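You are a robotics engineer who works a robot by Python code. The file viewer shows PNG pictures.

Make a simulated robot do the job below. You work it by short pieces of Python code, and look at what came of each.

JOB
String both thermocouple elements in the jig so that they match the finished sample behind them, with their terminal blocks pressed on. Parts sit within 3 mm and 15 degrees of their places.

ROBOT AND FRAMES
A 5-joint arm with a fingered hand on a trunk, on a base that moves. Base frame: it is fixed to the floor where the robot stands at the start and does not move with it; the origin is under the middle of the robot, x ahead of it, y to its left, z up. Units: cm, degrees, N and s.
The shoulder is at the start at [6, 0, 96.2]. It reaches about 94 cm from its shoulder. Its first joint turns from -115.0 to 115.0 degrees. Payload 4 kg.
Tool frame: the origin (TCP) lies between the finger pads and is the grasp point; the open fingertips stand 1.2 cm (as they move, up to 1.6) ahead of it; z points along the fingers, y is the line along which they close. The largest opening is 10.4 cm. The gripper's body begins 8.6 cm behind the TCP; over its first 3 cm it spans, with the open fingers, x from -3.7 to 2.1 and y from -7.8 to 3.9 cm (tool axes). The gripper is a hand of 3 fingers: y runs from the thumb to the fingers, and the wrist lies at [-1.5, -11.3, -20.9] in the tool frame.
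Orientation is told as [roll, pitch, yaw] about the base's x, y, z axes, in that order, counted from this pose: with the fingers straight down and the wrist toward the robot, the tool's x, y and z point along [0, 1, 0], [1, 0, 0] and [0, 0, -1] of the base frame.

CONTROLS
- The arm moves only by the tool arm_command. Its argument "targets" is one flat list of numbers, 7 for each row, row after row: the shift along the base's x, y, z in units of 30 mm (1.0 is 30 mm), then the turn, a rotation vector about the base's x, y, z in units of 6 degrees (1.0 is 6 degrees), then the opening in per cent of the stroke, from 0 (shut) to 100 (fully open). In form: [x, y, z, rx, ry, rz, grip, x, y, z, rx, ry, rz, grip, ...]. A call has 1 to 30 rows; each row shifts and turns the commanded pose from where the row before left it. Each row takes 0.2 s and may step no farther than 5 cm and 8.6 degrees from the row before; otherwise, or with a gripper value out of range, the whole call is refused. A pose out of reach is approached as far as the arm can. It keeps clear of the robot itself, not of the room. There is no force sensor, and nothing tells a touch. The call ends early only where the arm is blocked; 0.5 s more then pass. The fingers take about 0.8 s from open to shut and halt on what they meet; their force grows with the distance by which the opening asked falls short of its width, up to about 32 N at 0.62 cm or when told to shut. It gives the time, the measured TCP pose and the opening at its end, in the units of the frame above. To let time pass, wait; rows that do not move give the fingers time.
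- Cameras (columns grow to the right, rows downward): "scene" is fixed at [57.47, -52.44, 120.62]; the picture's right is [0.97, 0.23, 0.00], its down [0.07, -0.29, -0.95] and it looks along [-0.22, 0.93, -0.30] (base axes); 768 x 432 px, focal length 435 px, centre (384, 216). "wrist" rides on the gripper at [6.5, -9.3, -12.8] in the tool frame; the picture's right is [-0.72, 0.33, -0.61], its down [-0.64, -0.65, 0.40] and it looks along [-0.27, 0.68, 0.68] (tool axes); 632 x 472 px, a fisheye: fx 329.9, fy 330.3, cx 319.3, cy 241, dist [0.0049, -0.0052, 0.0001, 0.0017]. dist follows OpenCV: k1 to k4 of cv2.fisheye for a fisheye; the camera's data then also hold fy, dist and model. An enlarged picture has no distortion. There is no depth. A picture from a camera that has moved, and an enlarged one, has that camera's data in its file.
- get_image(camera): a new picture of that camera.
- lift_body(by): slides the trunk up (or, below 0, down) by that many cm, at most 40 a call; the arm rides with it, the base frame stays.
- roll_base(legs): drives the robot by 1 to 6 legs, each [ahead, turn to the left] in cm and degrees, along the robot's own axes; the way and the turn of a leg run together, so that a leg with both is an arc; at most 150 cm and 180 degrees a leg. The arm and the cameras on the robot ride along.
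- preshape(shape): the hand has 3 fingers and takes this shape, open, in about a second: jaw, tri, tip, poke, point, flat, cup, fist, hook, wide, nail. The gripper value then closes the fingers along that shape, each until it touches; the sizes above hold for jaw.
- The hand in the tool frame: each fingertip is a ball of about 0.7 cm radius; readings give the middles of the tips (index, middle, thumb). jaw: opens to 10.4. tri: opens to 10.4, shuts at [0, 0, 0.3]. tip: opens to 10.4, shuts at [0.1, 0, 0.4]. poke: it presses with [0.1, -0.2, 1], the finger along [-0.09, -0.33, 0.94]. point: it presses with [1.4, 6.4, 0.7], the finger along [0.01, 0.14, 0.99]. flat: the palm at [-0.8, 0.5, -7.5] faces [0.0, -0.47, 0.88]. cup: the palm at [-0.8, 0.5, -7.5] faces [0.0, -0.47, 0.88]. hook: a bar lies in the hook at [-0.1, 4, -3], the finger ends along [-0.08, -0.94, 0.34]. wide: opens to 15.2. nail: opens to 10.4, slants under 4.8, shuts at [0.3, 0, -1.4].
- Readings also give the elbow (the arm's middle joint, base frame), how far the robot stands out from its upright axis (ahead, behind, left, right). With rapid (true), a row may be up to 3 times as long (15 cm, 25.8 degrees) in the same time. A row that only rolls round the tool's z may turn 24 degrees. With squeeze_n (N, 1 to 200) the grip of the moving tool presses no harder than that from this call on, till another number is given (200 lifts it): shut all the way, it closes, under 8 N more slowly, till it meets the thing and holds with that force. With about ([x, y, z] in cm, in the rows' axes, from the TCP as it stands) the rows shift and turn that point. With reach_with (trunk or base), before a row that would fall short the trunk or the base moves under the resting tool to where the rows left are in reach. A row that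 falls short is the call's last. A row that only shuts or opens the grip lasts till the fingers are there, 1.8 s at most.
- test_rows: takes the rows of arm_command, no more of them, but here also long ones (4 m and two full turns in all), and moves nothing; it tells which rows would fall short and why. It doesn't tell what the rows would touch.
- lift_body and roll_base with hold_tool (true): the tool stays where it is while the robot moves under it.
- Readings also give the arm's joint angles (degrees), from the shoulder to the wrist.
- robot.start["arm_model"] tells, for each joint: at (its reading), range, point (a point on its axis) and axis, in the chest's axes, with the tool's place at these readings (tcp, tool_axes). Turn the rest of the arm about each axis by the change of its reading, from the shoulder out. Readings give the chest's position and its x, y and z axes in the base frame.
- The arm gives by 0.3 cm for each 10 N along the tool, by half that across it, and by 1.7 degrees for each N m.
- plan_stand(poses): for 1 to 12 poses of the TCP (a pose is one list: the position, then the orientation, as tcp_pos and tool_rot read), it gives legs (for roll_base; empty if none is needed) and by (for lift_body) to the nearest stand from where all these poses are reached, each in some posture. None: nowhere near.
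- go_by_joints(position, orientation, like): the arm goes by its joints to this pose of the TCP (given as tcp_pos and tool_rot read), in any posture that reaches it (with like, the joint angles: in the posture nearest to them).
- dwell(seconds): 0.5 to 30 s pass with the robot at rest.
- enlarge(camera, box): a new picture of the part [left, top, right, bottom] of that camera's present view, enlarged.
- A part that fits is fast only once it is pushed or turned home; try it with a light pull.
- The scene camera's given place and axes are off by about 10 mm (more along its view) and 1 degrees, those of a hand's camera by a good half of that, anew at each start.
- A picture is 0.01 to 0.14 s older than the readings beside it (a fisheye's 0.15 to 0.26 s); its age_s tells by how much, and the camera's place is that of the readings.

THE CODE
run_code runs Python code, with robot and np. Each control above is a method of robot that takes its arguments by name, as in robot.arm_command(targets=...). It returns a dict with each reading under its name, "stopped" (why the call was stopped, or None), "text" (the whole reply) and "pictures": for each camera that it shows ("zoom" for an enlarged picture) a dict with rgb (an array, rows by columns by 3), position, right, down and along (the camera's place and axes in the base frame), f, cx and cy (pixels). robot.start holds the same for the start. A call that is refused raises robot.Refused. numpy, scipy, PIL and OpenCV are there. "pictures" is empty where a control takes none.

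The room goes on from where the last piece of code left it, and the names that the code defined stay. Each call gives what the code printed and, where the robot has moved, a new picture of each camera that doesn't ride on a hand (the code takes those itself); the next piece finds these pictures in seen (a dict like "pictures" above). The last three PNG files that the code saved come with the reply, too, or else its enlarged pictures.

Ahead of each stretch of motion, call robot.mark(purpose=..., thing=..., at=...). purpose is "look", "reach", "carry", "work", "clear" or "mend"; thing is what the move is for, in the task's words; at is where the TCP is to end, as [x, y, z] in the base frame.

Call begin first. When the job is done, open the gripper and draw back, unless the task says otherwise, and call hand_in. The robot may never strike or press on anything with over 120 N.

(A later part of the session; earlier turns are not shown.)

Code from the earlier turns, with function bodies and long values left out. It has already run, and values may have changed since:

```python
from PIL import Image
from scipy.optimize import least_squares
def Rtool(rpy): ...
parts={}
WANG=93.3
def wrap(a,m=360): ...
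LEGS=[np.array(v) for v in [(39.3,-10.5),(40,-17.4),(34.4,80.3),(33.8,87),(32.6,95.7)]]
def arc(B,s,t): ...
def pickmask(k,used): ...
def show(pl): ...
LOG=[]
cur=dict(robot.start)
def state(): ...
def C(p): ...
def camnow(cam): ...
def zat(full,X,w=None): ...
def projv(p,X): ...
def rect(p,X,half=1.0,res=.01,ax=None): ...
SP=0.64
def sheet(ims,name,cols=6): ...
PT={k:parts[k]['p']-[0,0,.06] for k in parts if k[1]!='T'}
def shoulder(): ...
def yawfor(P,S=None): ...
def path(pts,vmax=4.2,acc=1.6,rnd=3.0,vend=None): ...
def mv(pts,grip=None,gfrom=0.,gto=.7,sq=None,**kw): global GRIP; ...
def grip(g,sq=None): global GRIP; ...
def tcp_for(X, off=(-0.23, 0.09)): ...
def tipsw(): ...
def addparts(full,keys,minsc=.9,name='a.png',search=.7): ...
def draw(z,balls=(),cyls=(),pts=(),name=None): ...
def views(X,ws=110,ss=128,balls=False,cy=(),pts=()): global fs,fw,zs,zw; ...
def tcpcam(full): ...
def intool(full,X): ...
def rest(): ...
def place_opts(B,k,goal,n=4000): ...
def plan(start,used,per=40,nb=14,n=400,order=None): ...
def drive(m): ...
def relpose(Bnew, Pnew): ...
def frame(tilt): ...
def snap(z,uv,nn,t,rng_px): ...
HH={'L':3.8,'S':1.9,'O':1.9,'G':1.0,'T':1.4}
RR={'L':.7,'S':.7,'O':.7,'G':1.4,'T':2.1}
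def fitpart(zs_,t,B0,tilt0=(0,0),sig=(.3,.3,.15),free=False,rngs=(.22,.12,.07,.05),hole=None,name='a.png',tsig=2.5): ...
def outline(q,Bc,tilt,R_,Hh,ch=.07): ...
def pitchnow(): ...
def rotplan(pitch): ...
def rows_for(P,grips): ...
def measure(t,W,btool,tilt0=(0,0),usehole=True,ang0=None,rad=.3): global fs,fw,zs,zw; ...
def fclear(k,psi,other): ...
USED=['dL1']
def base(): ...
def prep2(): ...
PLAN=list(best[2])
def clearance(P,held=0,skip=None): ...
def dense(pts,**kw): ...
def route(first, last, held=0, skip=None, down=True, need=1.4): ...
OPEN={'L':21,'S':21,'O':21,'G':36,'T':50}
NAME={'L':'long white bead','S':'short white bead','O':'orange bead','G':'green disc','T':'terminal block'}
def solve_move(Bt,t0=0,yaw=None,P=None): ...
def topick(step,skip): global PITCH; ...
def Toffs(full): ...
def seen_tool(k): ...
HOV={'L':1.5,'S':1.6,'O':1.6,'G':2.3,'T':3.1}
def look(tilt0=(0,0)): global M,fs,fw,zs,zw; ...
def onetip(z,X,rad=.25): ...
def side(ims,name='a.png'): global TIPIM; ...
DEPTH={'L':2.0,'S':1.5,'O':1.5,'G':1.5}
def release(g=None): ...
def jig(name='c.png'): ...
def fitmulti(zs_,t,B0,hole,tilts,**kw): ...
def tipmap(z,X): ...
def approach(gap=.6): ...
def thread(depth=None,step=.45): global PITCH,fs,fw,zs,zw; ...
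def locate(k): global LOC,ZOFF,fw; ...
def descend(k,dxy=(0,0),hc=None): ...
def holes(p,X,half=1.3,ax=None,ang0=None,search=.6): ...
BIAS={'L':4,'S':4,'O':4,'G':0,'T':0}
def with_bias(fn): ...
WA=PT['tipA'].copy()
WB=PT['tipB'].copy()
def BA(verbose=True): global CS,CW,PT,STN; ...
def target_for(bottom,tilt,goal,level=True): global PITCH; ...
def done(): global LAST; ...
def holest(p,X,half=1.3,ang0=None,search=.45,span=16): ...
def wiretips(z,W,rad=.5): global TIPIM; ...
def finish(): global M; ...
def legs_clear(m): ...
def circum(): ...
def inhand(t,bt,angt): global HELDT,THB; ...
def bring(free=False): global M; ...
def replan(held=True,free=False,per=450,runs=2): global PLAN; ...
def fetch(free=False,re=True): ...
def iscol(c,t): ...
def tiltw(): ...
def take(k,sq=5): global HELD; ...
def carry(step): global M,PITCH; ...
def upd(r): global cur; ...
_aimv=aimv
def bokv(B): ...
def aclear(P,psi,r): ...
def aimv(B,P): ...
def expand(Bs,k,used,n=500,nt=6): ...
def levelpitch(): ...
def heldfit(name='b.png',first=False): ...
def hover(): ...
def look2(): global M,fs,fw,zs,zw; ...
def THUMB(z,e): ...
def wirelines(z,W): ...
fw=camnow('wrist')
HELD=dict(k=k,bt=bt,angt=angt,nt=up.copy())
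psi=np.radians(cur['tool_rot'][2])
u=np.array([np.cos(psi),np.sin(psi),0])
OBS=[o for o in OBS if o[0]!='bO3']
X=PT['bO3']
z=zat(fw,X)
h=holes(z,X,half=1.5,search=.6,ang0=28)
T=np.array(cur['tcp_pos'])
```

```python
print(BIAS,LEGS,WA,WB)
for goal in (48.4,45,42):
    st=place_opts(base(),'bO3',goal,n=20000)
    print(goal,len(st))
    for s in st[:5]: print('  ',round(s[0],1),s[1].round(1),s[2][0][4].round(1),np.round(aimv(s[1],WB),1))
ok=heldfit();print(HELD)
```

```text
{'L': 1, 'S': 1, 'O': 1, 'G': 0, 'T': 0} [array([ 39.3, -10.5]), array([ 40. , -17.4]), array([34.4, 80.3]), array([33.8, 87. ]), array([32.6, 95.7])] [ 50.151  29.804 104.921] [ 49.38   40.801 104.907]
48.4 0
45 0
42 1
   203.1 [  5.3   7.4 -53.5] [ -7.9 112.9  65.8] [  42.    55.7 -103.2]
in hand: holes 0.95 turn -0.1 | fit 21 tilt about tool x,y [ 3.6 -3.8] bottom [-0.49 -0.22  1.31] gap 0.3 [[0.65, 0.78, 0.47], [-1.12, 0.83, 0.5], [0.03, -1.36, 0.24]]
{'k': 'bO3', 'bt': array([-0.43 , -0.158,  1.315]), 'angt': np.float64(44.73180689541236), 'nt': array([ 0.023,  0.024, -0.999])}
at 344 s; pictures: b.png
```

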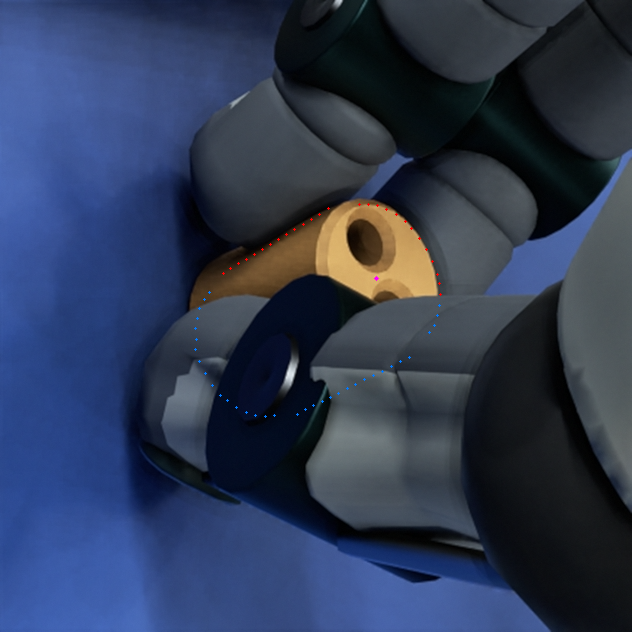

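```python
BL=np.array([l['robot x, y, heading'] for l in LOG if 'robot x, y, heading' in l]);print(BL.min(0),BL.max(0))
def two_leg(Bt,B=None):
    B=base() if B is None else B
    def f(v):
        E=arc(arc(B,v[0],v[1]),v[2],v[3]);return np.r_[(E-Bt)*[1,1,.6]*10,(v[1]/max(abs(v[0]),5))*3,(v[3]/max(abs(v[2]),5))*3]
    d=np.linalg.norm(Bt[:2]-B[:2])*np.sign((Bt[:2]-B[:2])@[np.cos(np.radians(B[2])),np.sin(np.radians(B[2]))])
    v=least_squares(f,[d*.4,0,d*.6,Bt[2]-B[2]]).x
    E1=arc(B,v[0],v[1]);pts=np.array([arc(B,v[0]*a,v[1]*a) for a in np.linspace(0,1,10)]+[arc(E1,v[2]*a,v[3]*a) for a in np.linspace(0,1,15)])
    return v,pts
for Bt in ([4.5,1.2,-52.5],[3,0,-52.5],[2,-1,-52.5]):
    Bt=np.array(Bt,float);v,pts=two_leg(Bt)
    print(Bt,np.round(_aimv(Bt,WB),1),v.round(1),'minx',pts[:,0].min().round(1),'legs',min(np.hypot(pts[:,0]-l[0],pts[:,1]-l[1]).min() for l in LEGS).round(1),'edge',(34.1-.058*pts[:,1]-pts[:,0]).min().round(1))
print({k:(parts[k]['p'].round(2),round(parts[k]['ang'],1)) for k in parts if k not in USED})
```

```text
[ -13.31   -8.66 -120.  ] [  7.28 113.99 -28.1 ]
[  4.5   1.2 -52.5] [ 45.9  60.6 -98.4] [ 19.3  -0.5 100.2  59.5] minx -15.4 legs 36.7 edge 28.8
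[  3.    0.  -52.5] [ 45.6  62.5 -98.1] [22.1 -0.7 98.7 59.7] minx -16.5 legs 37.8 edge 28.8
[  2.   -1.  -52.5] [ 45.6  63.9 -98.1] [24. -1. 98. 60.] minx -17.3 legs 38.2 edge 28.8
{'bT': (array([46.99, 75.14, 82.82]), np.float64(139.0)), 'dS1': (array([48.37, 13.05, 82.41]), np.float64(44.8)), 'dO1': (array([45.26,  9.8 , 82.41]), np.float64(112.2)), 'dT': (array([57.14, 10.89, 82.82]), np.float64(24.6))}
at 344 s; pictures: none, as the robot has not moved
```

```python
def drive2(v):
    B=base();exp=arc(arc(B,v[0],v[1]),v[2],v[3])
    r=upd(robot.roll_base(legs=[[float(v[0]),float(v[1])],[float(v[2]),float(v[3])]]));print('drive',np.round(v,1),'off',(np.array(r['robot x, y, heading'])-exp).round(1));state()
k=HELD['k'];t=k[1];W=PT['tipB'];T=np.array(cur['tcp_pos']);bt=HELD['bt'];PITCH=0.
E=np.array([4.3,1.0,-52.3]);print(np.round(_aimv(E,W),1))
robot.mark(purpose='carry',thing=NAME[t],at=[float(W[0]),float(W[1]),float(W[2]+bt[2]-1.5)])
zc=max(108.2,W[2]+HOV[t]+.5)+bt[2];Pr=relpose(E,np.r_[W[:2],zc]);held=USED.pop()
try: o=route(T+[0,0,7],Pr,held=bt[2],down=False,need=1.2)
finally: USED.append(held)
print(o)
mv(o,rnd=4);rest();heldfit();print(HELD, 'goal',cur['tool_rot'][2]+wrap(WANG-HELD['angt']-cur['tool_rot'][2],180))
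```

```text
[ 45.8  60.9 -98.1]
[array([61.08, 74.32, 88.79]), array([ 56.023,  95.559, 109.515])]
err [-0.08  0.02 -0.12] t 346.9 tcp [55.94, 95.58, 109.4] rot [0.0, 0.2, -13.4] gap 0.31 base [-1.28, 113.99, -111.5] chest [-1.47, 113.83, 110.08] q [-98.0, 20.7, 0.0, 91.7, 0.0, 30.9, 0.0]
in hand: holes 0.94 turn -25.7 | fit 17 tilt about tool x,y [12.6  4.7] bottom [-0.39 -0.32  1.3 ] gap 0.31 [[0.66, 0.66, 0.39], [-1.12, 0.83, 0.5], [-0.07, -1.23, 0.3]]
{'k': 'bO3', 'bt': array([-0.467, -0.117,  1.337]), 'angt': np.float64(18.98682104592818), 'nt': array([-0.029,  0.075, -0.997])} goal 74.31317895407183
at 347 s; pictures: scene, b.png
```

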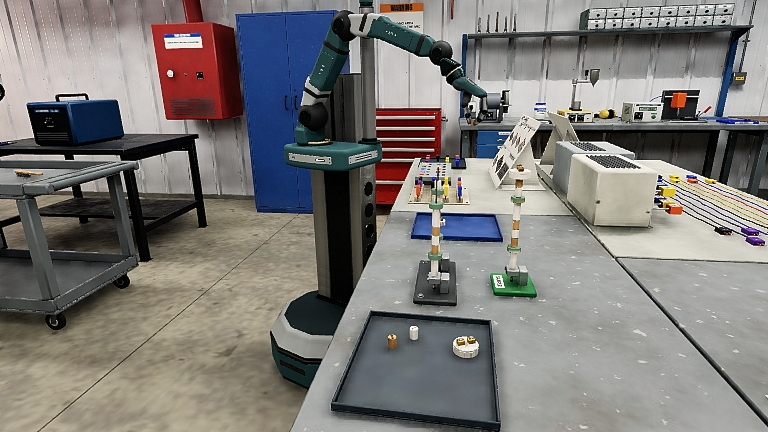

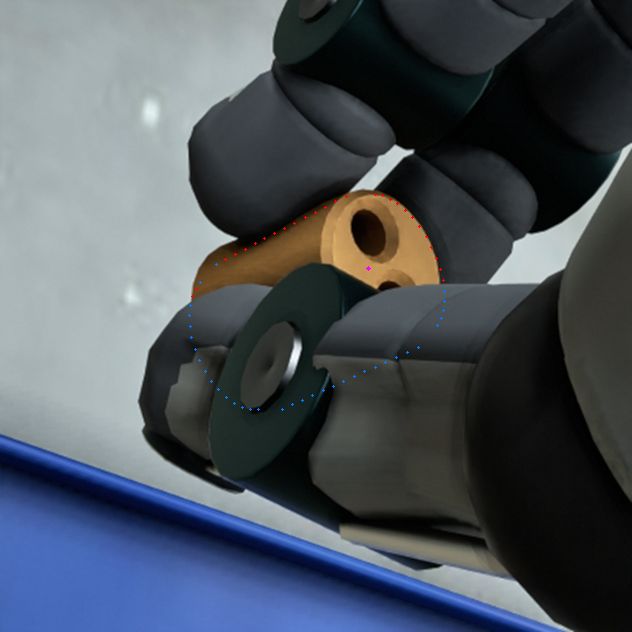

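```python
HELD['angt']=44.8;HELD['nt']=np.array([0.,0.02,-1.]);HELD['nt']/=np.linalg.norm(HELD['nt'])
fw=camnow('wrist');Rt=Rtool(cur['tool_rot']);Tc=tcpcam(fw)
top=Tc+Rt@(np.array([-.45,-.15,1.32])+HELD['nt']*HH['O']);z=zat(fw,top,79)
im,g=rect(z,top,1.1,.004);print(im.shape,HH,RR,SP)
im=np.ascontiguousarray(im)
Image.fromarray(im).save('a.png');Image.fromarray(z['rgb']).save('b.png')
```

```text
(551, 551, 3) {'L': 3.75, 'S': 1.9, 'O': 1.9, 'G': 1.0, 'T': 1.4} {'L': 0.71, 'S': 0.71, 'O': 0.71, 'G': 1.42, 'T': 2.1} 0.64
at 347 s; pictures: a.png, b.png
```

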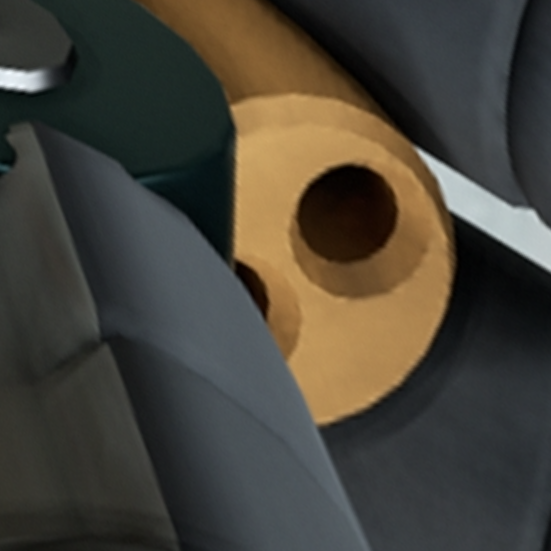

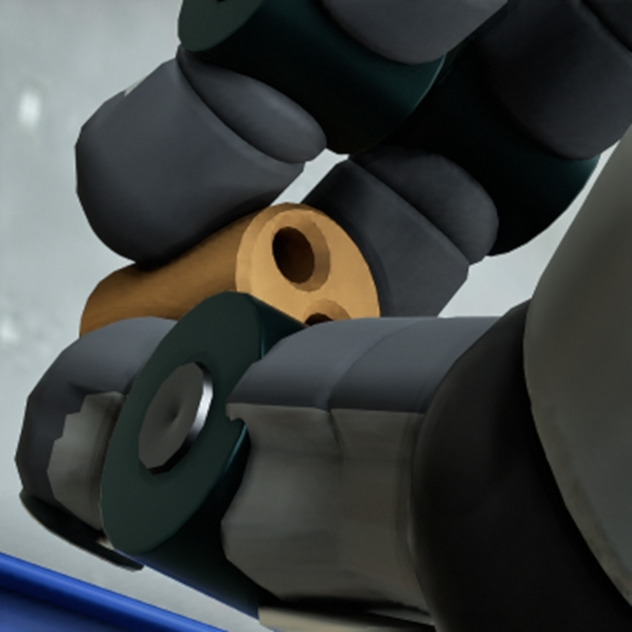

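```python
HELD['angt']=49.3;HELD['bt']=np.array([-.45,-.15,1.32])
def stand_for(W,yaw):
    # base pose that carries the TCP, as the arm stands, over W with this yaw
    B=base();T=np.array(cur['tcp_pos']);a=np.radians(yaw-cur['tool_rot'][2]);R2=np.array([[np.cos(a),-np.sin(a)],[np.sin(a),np.cos(a)]])
    return np.r_[W[:2]+R2@(B[:2]-T[:2]),B[2]+np.degrees(a)]
E=stand_for(W,44.3);v,pts=two_leg(E);print(E.round(1),v.round(1),pts[:,0].min(),min(np.hypot(pts[:,0]-l[0],pts[:,1]-l[1]).min() for l in LEGS).round(1),(34.1-.058*pts[:,1]-pts[:,0]).min().round(1))
drive2(v)
print(np.round(_aimv(base(),W),1))
```

```text
[  3.3   2.3 -53.9] [19.1 -0.5 98.8 58.1] -15.419235975165382 38.2 28.8
drive [19.1 -0.5 98.8 58.1] off [ 0.5 -1.6  0.2]
t 354.2 tcp [49.78, 39.6, 109.32] rot [0.0, 0.4, 44.3] gap 0.24 base [3.76, 0.68, -53.7] chest [3.52, 0.77, 110.03] q [-98.0, 20.8, 0.0, 91.7, 0.0, 30.9, 0.0]
[ 45.6  61.6 -99.3]
at 354 s; pictures: scene
```

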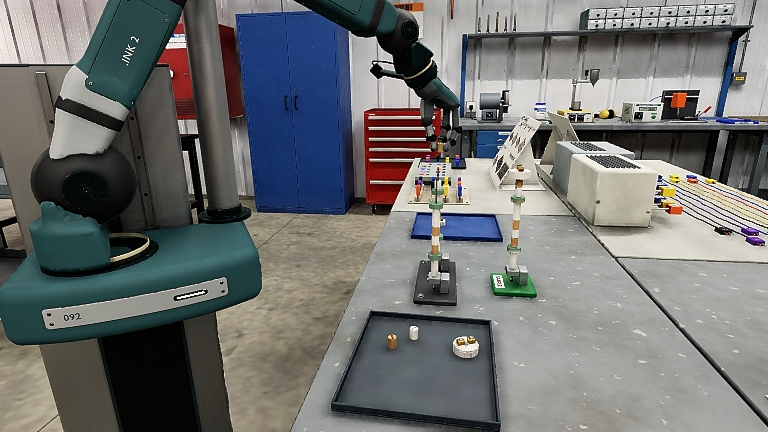

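```python
PITCH=0.
M=hover()
```

```text
err [-0.14  0.03  0.15] t 355.3 tcp [49.21, 41.21, 108.58] rot [0.1, 0.6, 45.7] gap 0.24 base [3.76, 0.68, -53.6] chest [3.53, 0.76, 110.03] q [-99.4, 22.6, 0.0, 90.3, 0.0, 30.5, 0.1]
tips 0.03 0.07 -17 24 | outline [0.06 0.07] 18.0  holes ang 94.6 sc 0.96 yaw err 1.3 tilt [-4.7  2.4] [26, 46] tool [-0.39 -0.19  1.19] | tips sc 99 shift [-0.04 -0.07 -0.03] | wire-bottom [ 0.2   0.11 -2.43]
at 356 s; pictures: scene, a.png
```

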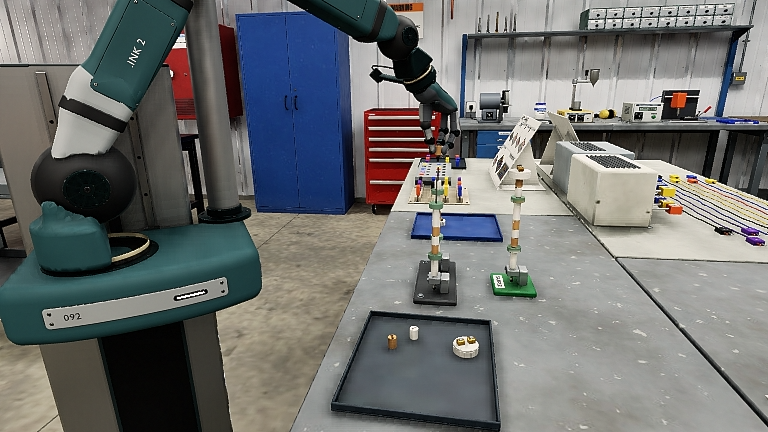

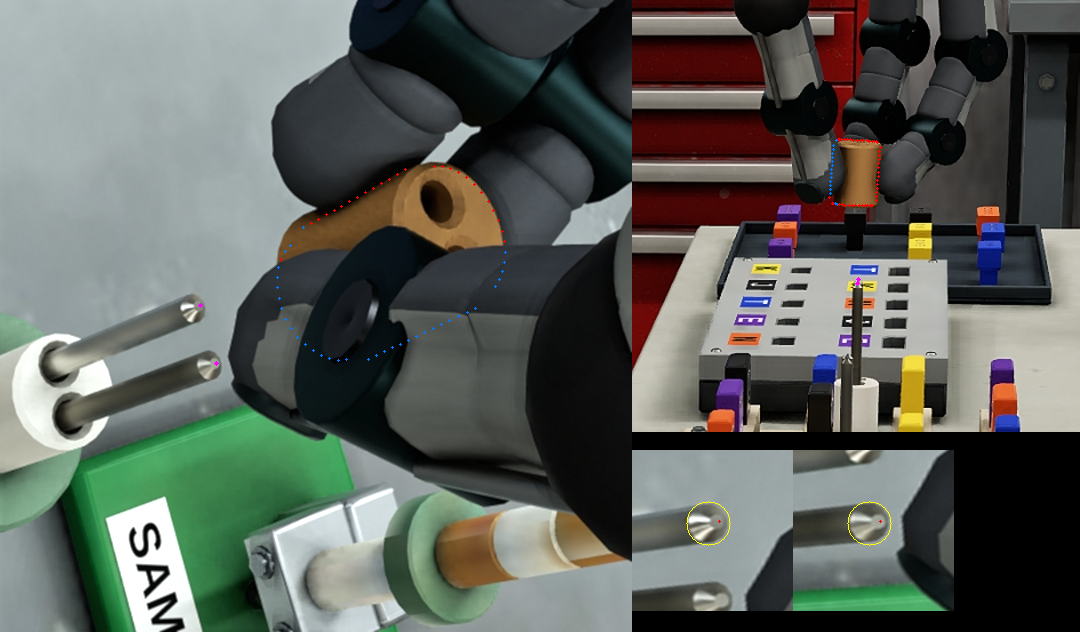

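```python
print(DEPTH);M=approach();finish()
```

```text
{'L': 2.0, 'S': 1.5, 'O': 1.5, 'G': 1.5}
err [ 0.09 -0.   -0.09] t 356.8 tcp [49.44, 41.27, 106.64] rot [0.0, -2.6, 45.7] gap 0.24 base [3.76, 0.68, -53.6] chest [3.53, 0.76, 110.03] q [-99.3, 22.5, 0.0, 94.8, 0.0, 23.2, 0.0]
lines -0.01 sc 44 shift [-0.08 -0.   -0.19] tilt [-2.4  0.1] [26, 42] tool [-0.4  -0.23  1.19] was [-0.39 -0.19  1.19] | wire-bottom [-0.01  0.02 -0.55]
moved [-0.17  0.01 -1.93] asked [-0.01  0.02] -2.05 t 359.4 tcp [49.27, 41.29, 104.71] rot [0.0, -2.5, 45.7] gap 0.24 base [3.76, 0.68, -53.6] chest [3.52, 0.75, 110.03] q [-99.3, 23.7, 0.0, 96.4, 0.0, 20.4, 0.0]
at 359 s; pictures: scene, b.png, a.png
```

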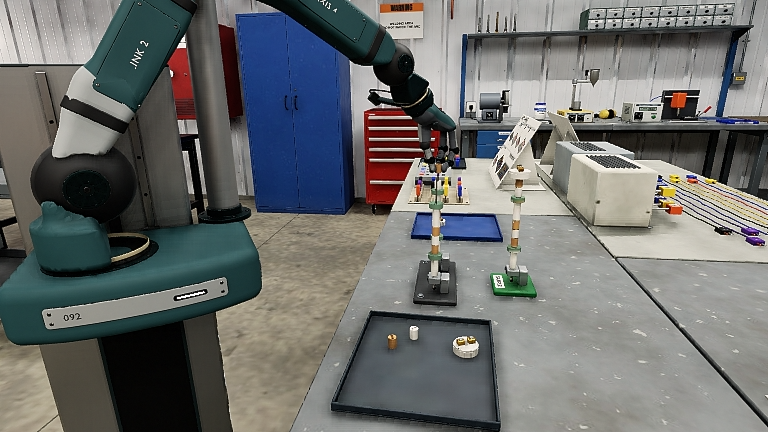

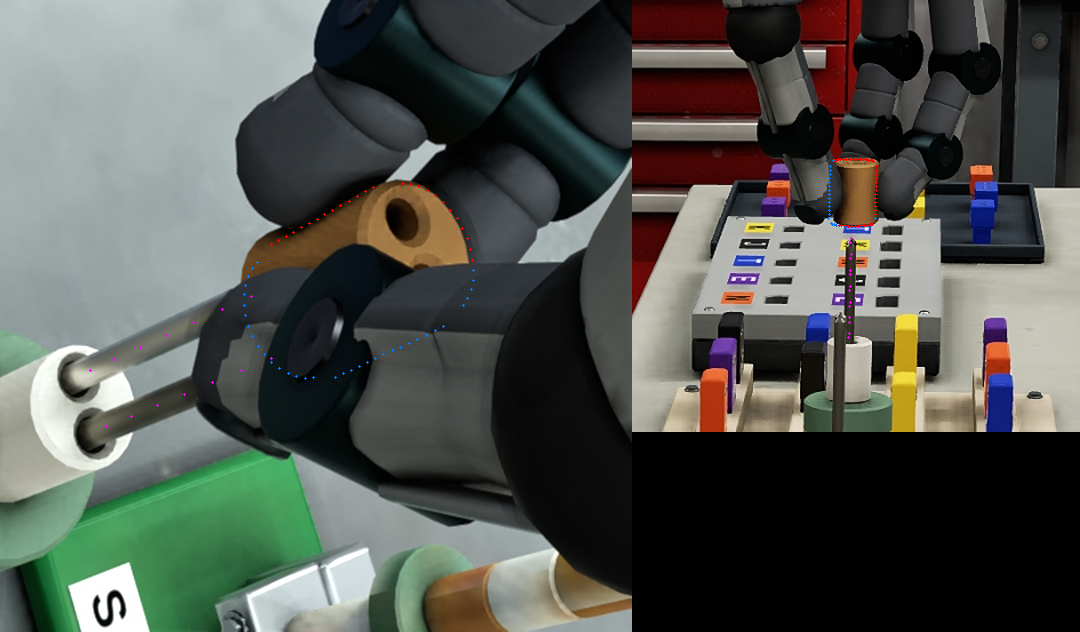

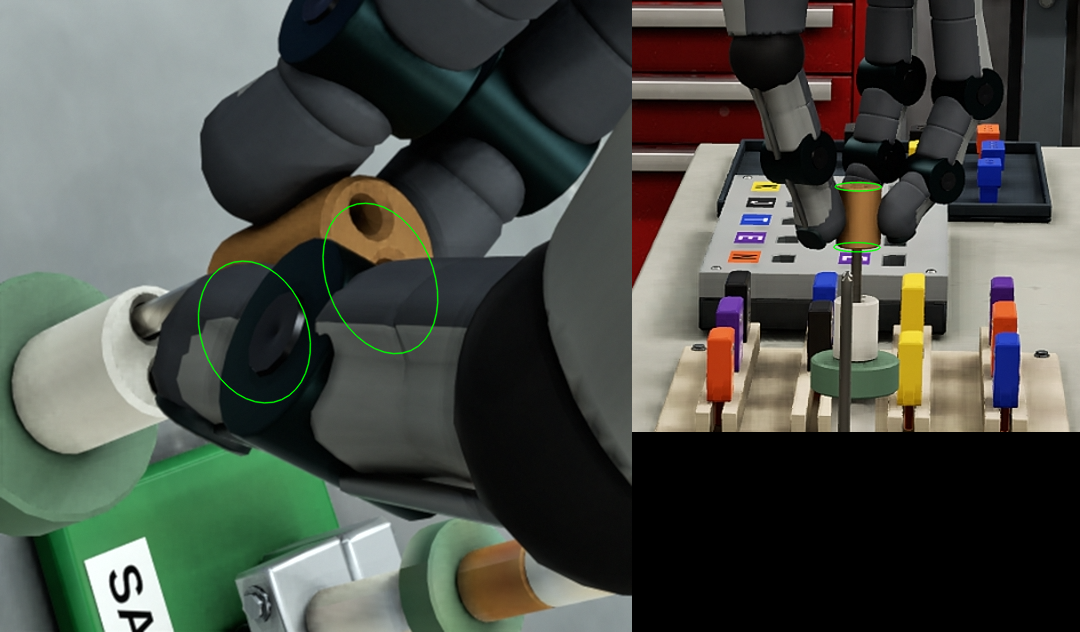

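```python
done();rest()
fs=camnow('scene');z1=zat(fs,PT['tipB']-[0,0,1.5],112);fw=camnow('wrist');z2=zat(fw,PT['tipB']-[0,0,1.5],108)
side([z2['rgb'],z1['rgb'][:,160:608]])
b=replan(held=False,free=True);print(b[0]);
for s in PLAN: print(s[0],np.round(s[1]),np.round(s[2]),round(s[3]),np.round(s[4]),np.round(s[5]),round(s[6]))
```

```text
t 360.6 tcp [49.29, 41.33, 104.72] rot [0.0, -2.6, 45.8] gap 1.93 base [3.76, 0.68, -53.6] chest [3.53, 0.76, 110.03] q [-99.3, 23.8, 0.0, 96.3, 0.0, 20.3, 0.0]
[[0.65, 1.8, 0.43], [-1.1, 1.88, 0.44], [0.03, -1.92, 0.4]]
same order 452
free order 449
448.93518472440707
dS1 [  0. -29.  -4.] [-13.  25. -58.] -8 [ 0. 32. -0.] [  4.  -2. -58.] 40
dO1 [0. 0. 0.] [  4.  -2. -58.] 23 [  0. -36. -34.] [ -5.  32. -91.] 3
bT [ 0. -3. 36.] [ -6.  34. -56.] 42 [  0. -16. -45.] [  -9.   50. -101.] -4
dT [0. 0. 0.] [  -9.   50. -101.] -27 [ 0. 59. 44.] [  3.  -6. -56.] 42
at 361 s; pictures: scene, a.png
```

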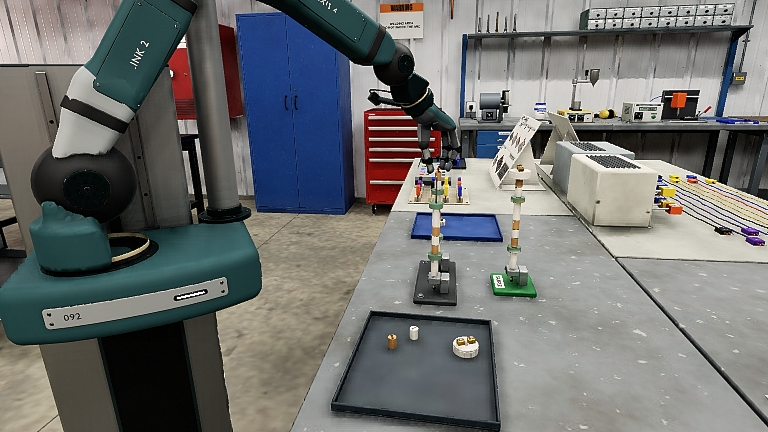

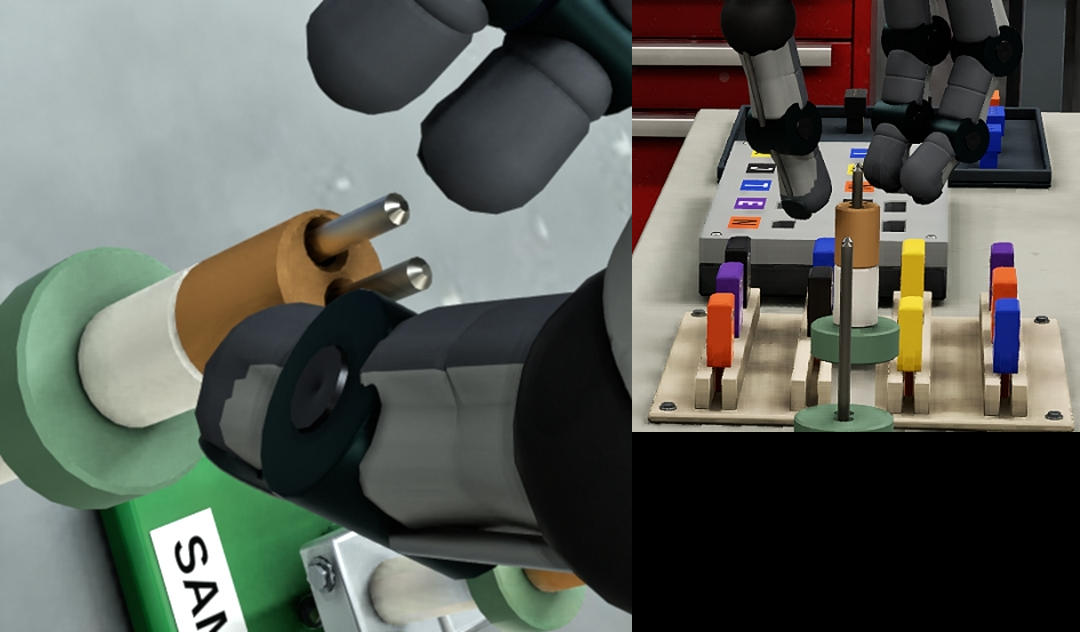

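```python
sc=fetch(re=False);print(sc,HELD)
```

```text
dS1 psi -7.7 r 58.2 q1 -53.8 fc 2.14 arm 9.8
err [ 0.01 -0.06 -0.18] t 364.7 tcp [65.43, -6.75, 109.62] rot [0.1, 0.0, -4.2] gap 1.92 base [3.76, 0.68, -53.6] chest [3.54, 0.75, 110.03] q [-49.6, 16.2, 0.0, 97.7, 0.0, 29.2, 0.2]
drive [[-29.0, -3.9]] off [-0.  -0.1 -0.6]
t 366.9 tcp [48.46, 12.63, 109.83] rot [-0.1, 0.1, -8.3] gap 1.92 base [-12.65, 24.5, -58.1] chest [-12.45, 24.39, 110.06] q [-49.5, 16.1, 0.0, 97.8, 0.0, 29.0, 0.1]
err [ 0.1  -0.07 -0.28] t 368.9 tcp [48.4, 13.27, 86.42] rot [0.1, 0.0, -7.7] gap 1.92 base [-12.64, 24.49, -58.0] chest [-12.43, 24.36, 110.06] q [-50.2, 37.6, 0.0, 108.2, 0.0, -2.7, 0.2]
dS1 n 2 shift [ 0.09 -0.09 -0.04] res 0.01 ang 44.8 tool [-0.1  -0.06  4.31] zoff 0.07
err [0.02 0.01 0.02] t 370.8 tcp [48.34, 13.46, 81.82] rot [0.2, 0.1, -7.6] gap 1.92 base [-12.64, 24.49, -58.0] chest [-12.42, 24.36, 110.06] q [-50.4, 43.7, 0.0, 107.4, 0.0, -8.1, 0.4]
t 372.1 tcp [48.33, 13.47, 81.83] rot [0.2, 0.1, -7.6] gap 0.78 base [-12.64, 24.49, -58.0] chest [-12.43, 24.36, 110.06] q [-50.4, 43.7, 0.0, 107.5, 0.0, -8.1, 0.4]
[[0.68, 1.11, 0.38], [-1.06, 1.13, 0.34], [0.03, -1.0, 0.33]]
in hand: holes 0.95 turn -2.9 | fit 25 tilt about tool x,y [ 3.3 -4. ] bottom [-0.51  0.13  1.38] gap 0.6 [[0.6, 0.95, 0.37], [-1.06, 1.13, 0.34], [0.03, -1.0, 0.33]]
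True {'k': 'dS1', 'bt': array([-0.442,  0.189,  1.388]), 'angt': np.float64(49.5550887066538), 'nt': array([ 0.025,  0.02 , -0.999])}
at 373 s; pictures: scene, a.png, c.png, b.png
```

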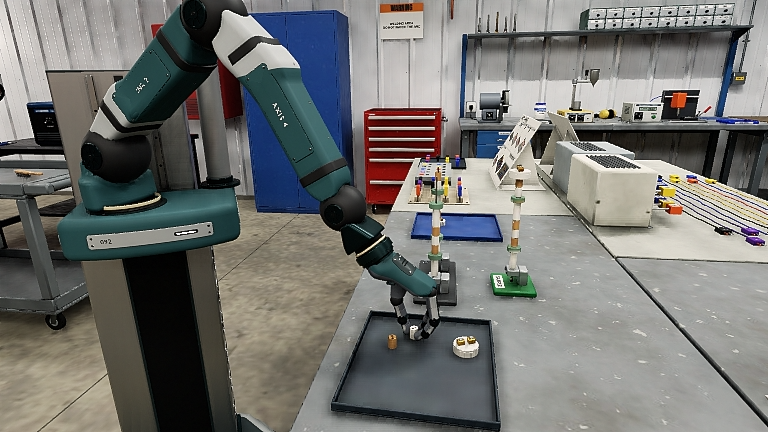

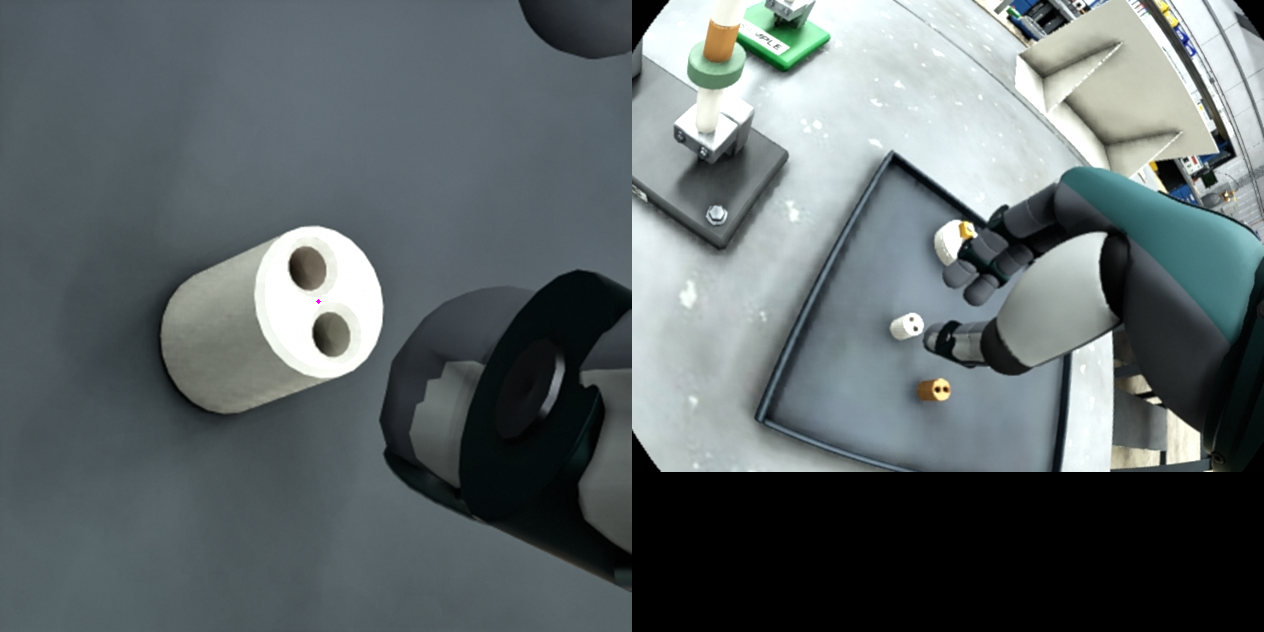

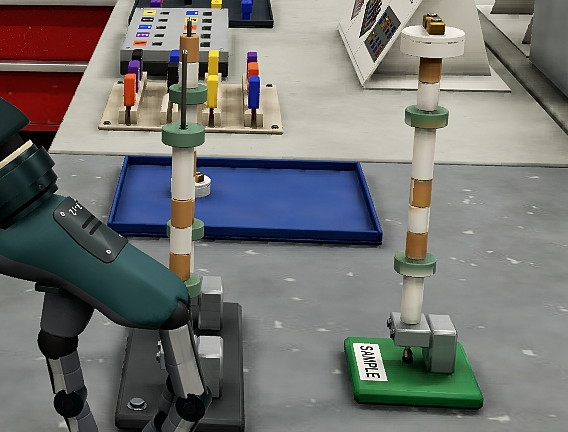

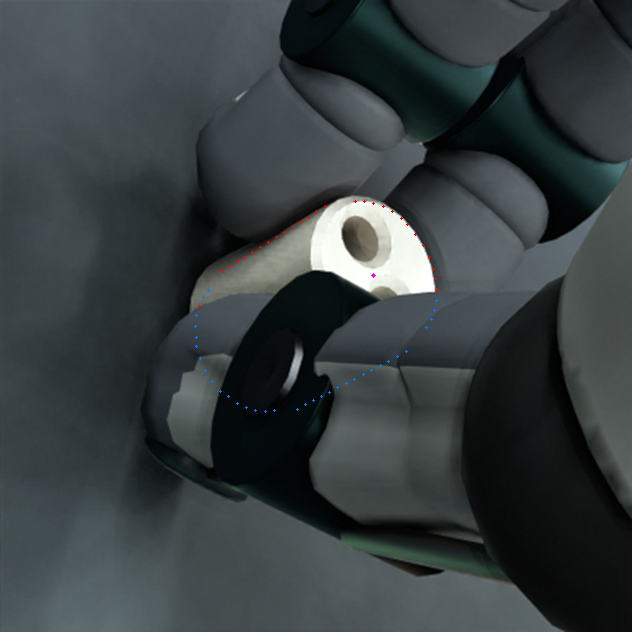

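```python
HELD['angt']=51.5
_hf=heldfit
def heldfit(name='b.png',first=False):
    a0=HELD['angt'];b0=HELD['bt'].copy();n0=HELD['nt'].copy();ok=_hf(name,first)
    if abs(HELD['angt']-a0)>8 and not first: print('(hole fit jumped, ignored)');HELD.update(angt=a0,bt=b0,nt=n0)
    elif not first: HELD['angt']=(HELD['angt']+a0)/2
    return ok
bring()
```

```text
same order 447
[('dS1', [0.0, 0.0, 0.0], [-7.0, 34.0, 9.0]), ('dO1', [0.0, 0.0, 0.0], [-41.0, -35.0, 14.0]), ('bT', [0.0, -22.0, 17.0], [0.0, -9.0, -33.0])]
goal 41.8 r 58.3 q1 -105.4 pitch 0.0 [-6.9 34.1  9.1] [35.5 30.2]
err [-0.14 -0.25 -0.1 ] t 377.0 tcp [34.49, 57.32, 109.49] rot [-0.3, 0.2, 39.8] gap 0.65 base [-12.64, 24.49, -58.0] chest [-12.43, 24.36, 110.06] q [-97.2, 15.8, 0.0, 98.5, 0.0, 28.8, -0.5]
in hand: holes 0.95 turn -3.0 | fit 25 tilt about tool x,y [ 1.9 -4.2] bottom [-0.51  0.21  1.38] gap 0.65 [[0.6, 0.95, 0.37], [-1.06, 1.13, 0.34], [0.0, -0.98, 0.29]]
drive [[0.0, -5.8], [35.6, 8.1]] off [0.3 0.5 0.9]
t 379.9 tcp [51.05, 29.49, 109.61] rot [-0.2, 0.1, 42.5] gap 0.65 base [5.59, -5.75, -54.8] chest [6.71, -4.89, 110.25] q [-97.2, 12.7, 0.0, 101.7, 0.0, 27.8, -0.5]
err [-0.24 -0.3   0.  ] t 381.5 tcp [49.45, 29.77, 108.59] rot [0.0, 0.2, 43.7] gap 0.65 base [5.58, -5.74, -54.8] chest [6.74, -4.92, 110.25] q [-98.7, 12.0, 0.0, 104.4, 0.0, 25.9, -0.1]
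tips -0.04 0.08 2 -39 | outline [-0.04  0.06] 14.5  holes ang 91.9 sc 0.95 yaw err -1.4 tilt [-1.3  0.9] [26, 42] tool [-0.39  0.2   1.38] | tips sc 99 shift [ 0.03 -0.06  0.02] | wire-bottom [ 0.44  0.25 -2.38]
err [-0.1   0.18 -0.03] t 383.0 tcp [49.79, 30.2, 106.76] rot [0.0, 0.2, 43.7] gap 0.65 base [5.58, -5.74, -54.8] chest [6.74, -4.93, 110.25] q [-98.6, 14.1, 0.0, 104.8, 0.0, 23.4, -0.2]
lines 0.13 sc 52 shift [-0.14 -0.14  0.09] tilt [-1.3  0.9] [28, 47] tool [-0.39  0.19  1.37] was [-0.39  0.2   1.38] | wire-bottom [ 0.05 -0.02 -0.58]
moved [ 0.12 -0.18 -2.14] asked [ 0.05 -0.02] -2.08 t 385.5 tcp [49.91, 30.02, 104.64] rot [0.0, 0.2, 43.7] gap 0.65 base [5.58, -5.74, -54.8] chest [6.72, -4.93, 110.25] q [-98.6, 15.6, 0.0, 106.4, 0.0, 20.3, -0.2]
at 386 s; pictures: scene, c.png, b.png, a.png
```

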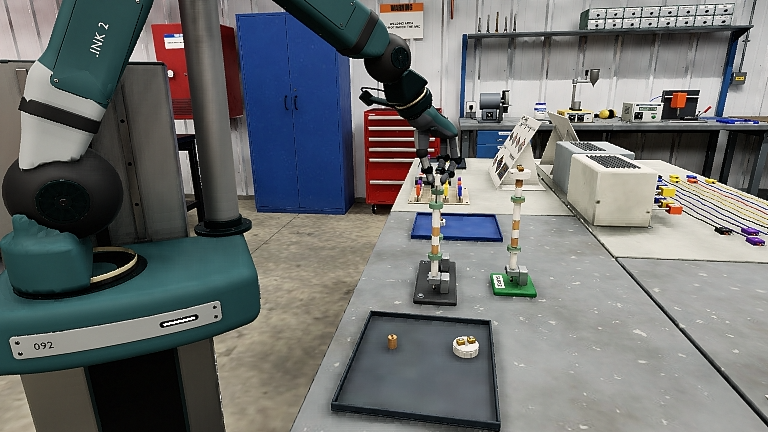

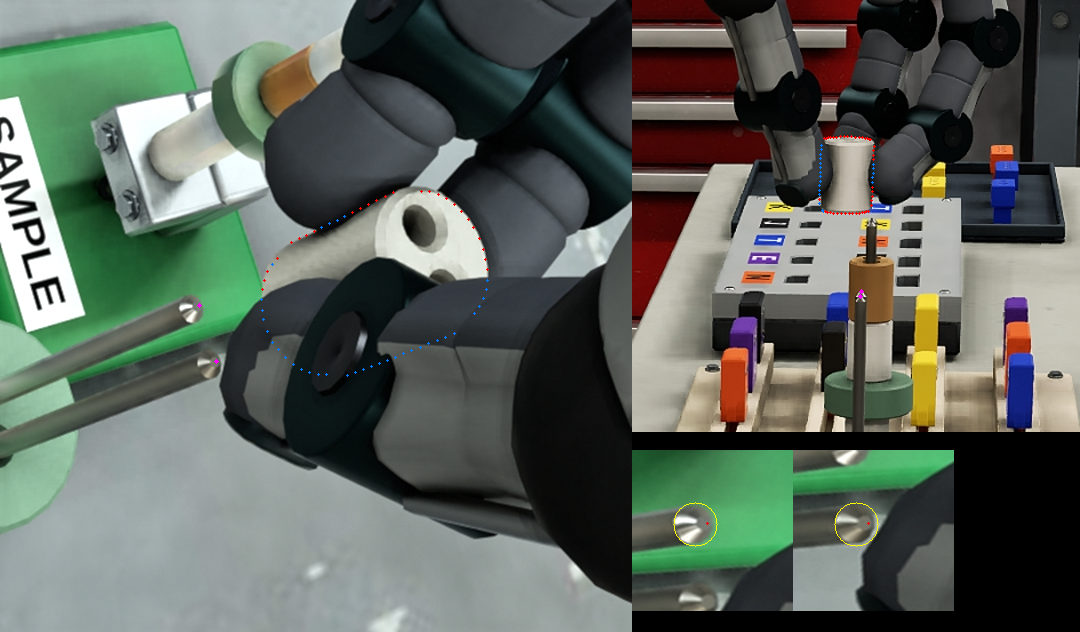

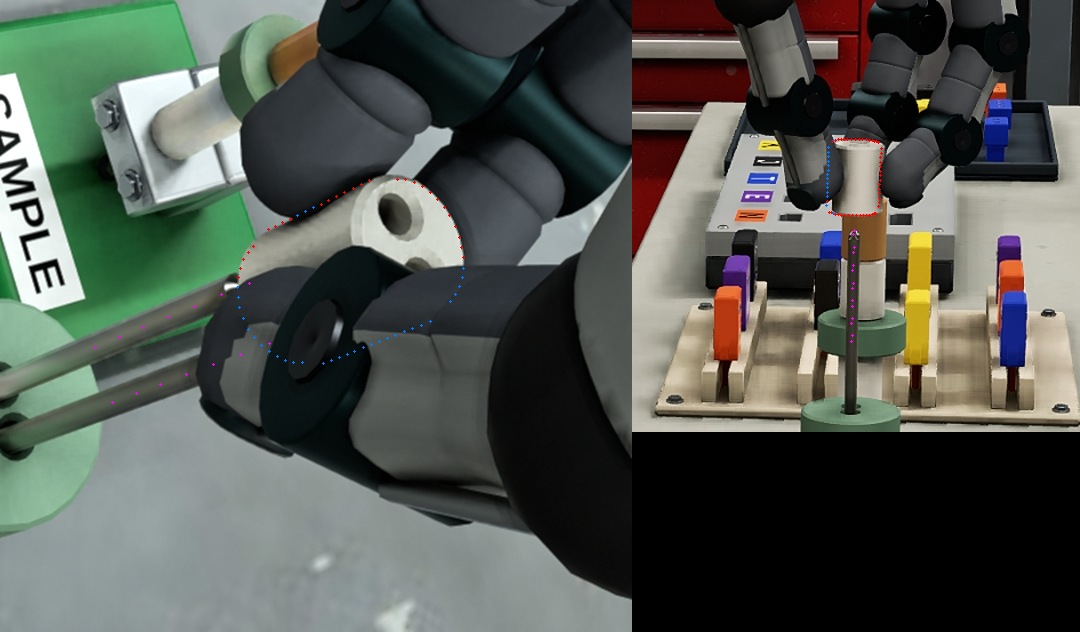

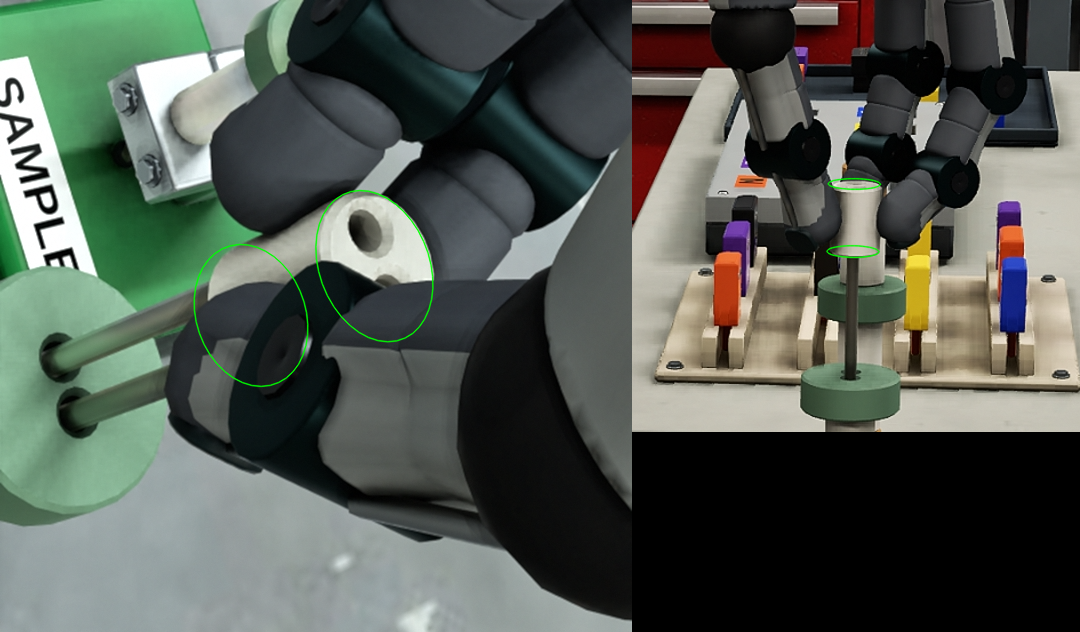

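```python
done();rest()
fs=camnow('scene');z1=zat(fs,PT['tipA']-[0,0,2.5],112);Image.fromarray(z1['rgb']).save('d.png')
b=replan(held=False,free=True);print(b[0]);
for s in PLAN: print(s[0],np.round(s[1]),np.round(s[2]),round(s[3]),np.round(s[4]),np.round(s[5]),round(s[6]))
```

```text
t 386.6 tcp [49.94, 30.05, 104.63] rot [0.0, 0.2, 43.7] gap 2.04 base [5.58, -5.74, -54.8] chest [6.74, -4.92, 110.25] q [-98.6, 15.7, 0.0, 106.4, 0.0, 20.3, -0.2]
[[0.72, 1.77, 0.45], [-1.11, 1.94, 0.39], [0.02, -1.9, 0.25]]
same order 346
free order 347
345.80072618035797
dO1 [  0. -12. -28.] [  1.   5. -83.] 12 [  0. -37.  -4.] [ -2.  42. -87.] -8
bT [ 0. -3. 29.] [ -3.  44. -58.] 36 [  0. -10. -39.] [ -5.  55. -97.] -9
dT [0. 0. 0.] [ -5.  55. -97.] -32 [ 0. 54. 36.] [  5.   2. -61.] 37
at 387 s; pictures: scene, d.png
```

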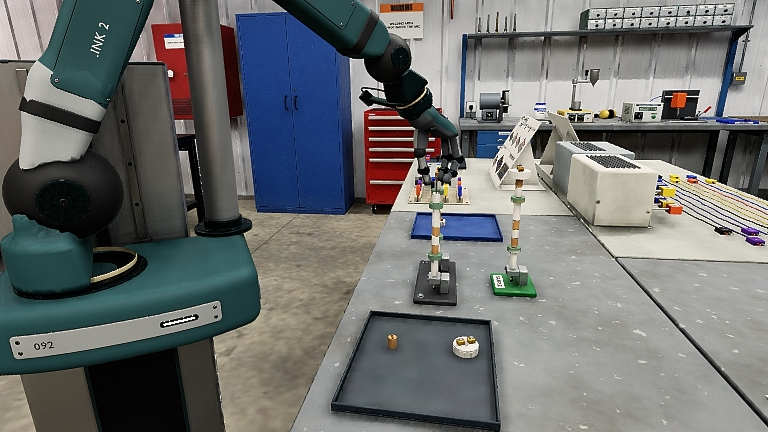

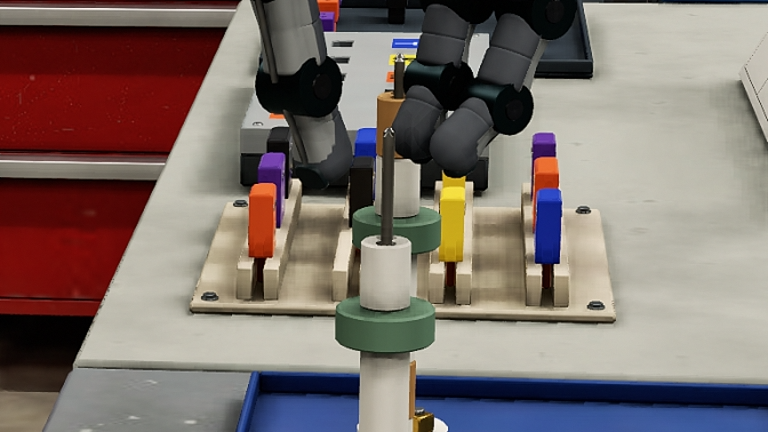

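```python
sc=fetch(re=False);print(sc,HELD)
```

```text
dO1 psi 11.8 r 44.5 q1 -102.4 fc 2.25 arm 15.3
err [-0.17  0.04  0.08] t 389.1 tcp [42.08, 18.97, 109.88] rot [-0.2, 0.2, 40.2] gap 2.13 base [5.58, -5.73, -54.8] chest [6.74, -4.92, 110.25] q [-94.9, -9.3, 0.0, 126.7, 0.0, 24.9, -0.5]
drive [[-12.1, -28.2]] off [ 0.4 -0.9 -0.5]
t 391.2 tcp [45.34, 9.31, 109.89] rot [0.0, 0.1, 11.6] gap 2.13 base [1.71, 4.46, -83.5] chest [1.46, 4.85, 110.05] q [-94.9, -6.1, 0.0, 124.2, 0.0, 25.0, -0.1]
err [ 0.19 -0.1  -0.08] t 393.8 tcp [45.3, 9.95, 86.62] rot [-0.1, 0.3, 12.5] gap 2.13 base [1.71, 4.46, -83.5] chest [1.48, 4.82, 110.05] q [-95.7, 24.1, 0.0, 135.0, 0.0, -15.9, -0.2]
dO1 n 1 shift [ 0.12 -0.01 -0.01] res 0.01 ang 112.3 tool [ 0.04 -0.06  4.32] zoff 0.05
err [ 0.01 -0.04 -0.02] t 395.5 tcp [45.07, 10.19, 81.8] rot [-0.3, -0.1, 13.0] gap 2.13 base [1.71, 4.46, -83.5] chest [1.49, 4.83, 110.05] q [-96.2, 32.9, 0.0, 134.3, 0.0, -24.4, -0.3]
t 396.6 tcp [45.07, 10.18, 81.83] rot [-0.3, -0.1, 13.0] gap 0.43 base [1.71, 4.46, -83.5] chest [1.47, 4.82, 110.05] q [-96.2, 32.8, 0.0, 134.4, 0.0, -24.4, -0.3]
[[0.62, 0.96, 0.39], [-1.1, 1.22, 0.4], [-0.06, -0.96, 0.32]]
in hand: holes 0.95 turn -6.4 | fit 19 tilt about tool x,y [3.3 3. ] bottom [-0.28  0.1   1.38] gap 0.53 [[0.62, 0.96, 0.39], [-1.1, 1.22, 0.4], [-0.06, -0.96, 0.32]]
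True {'k': 'dO1', 'bt': array([-0.337,  0.155,  1.386]), 'angt': np.float64(92.86267609981874), 'nt': array([-0.02 ,  0.021, -1.   ])}
at 397 s; pictures: scene, a.png, c.png, b.png
```

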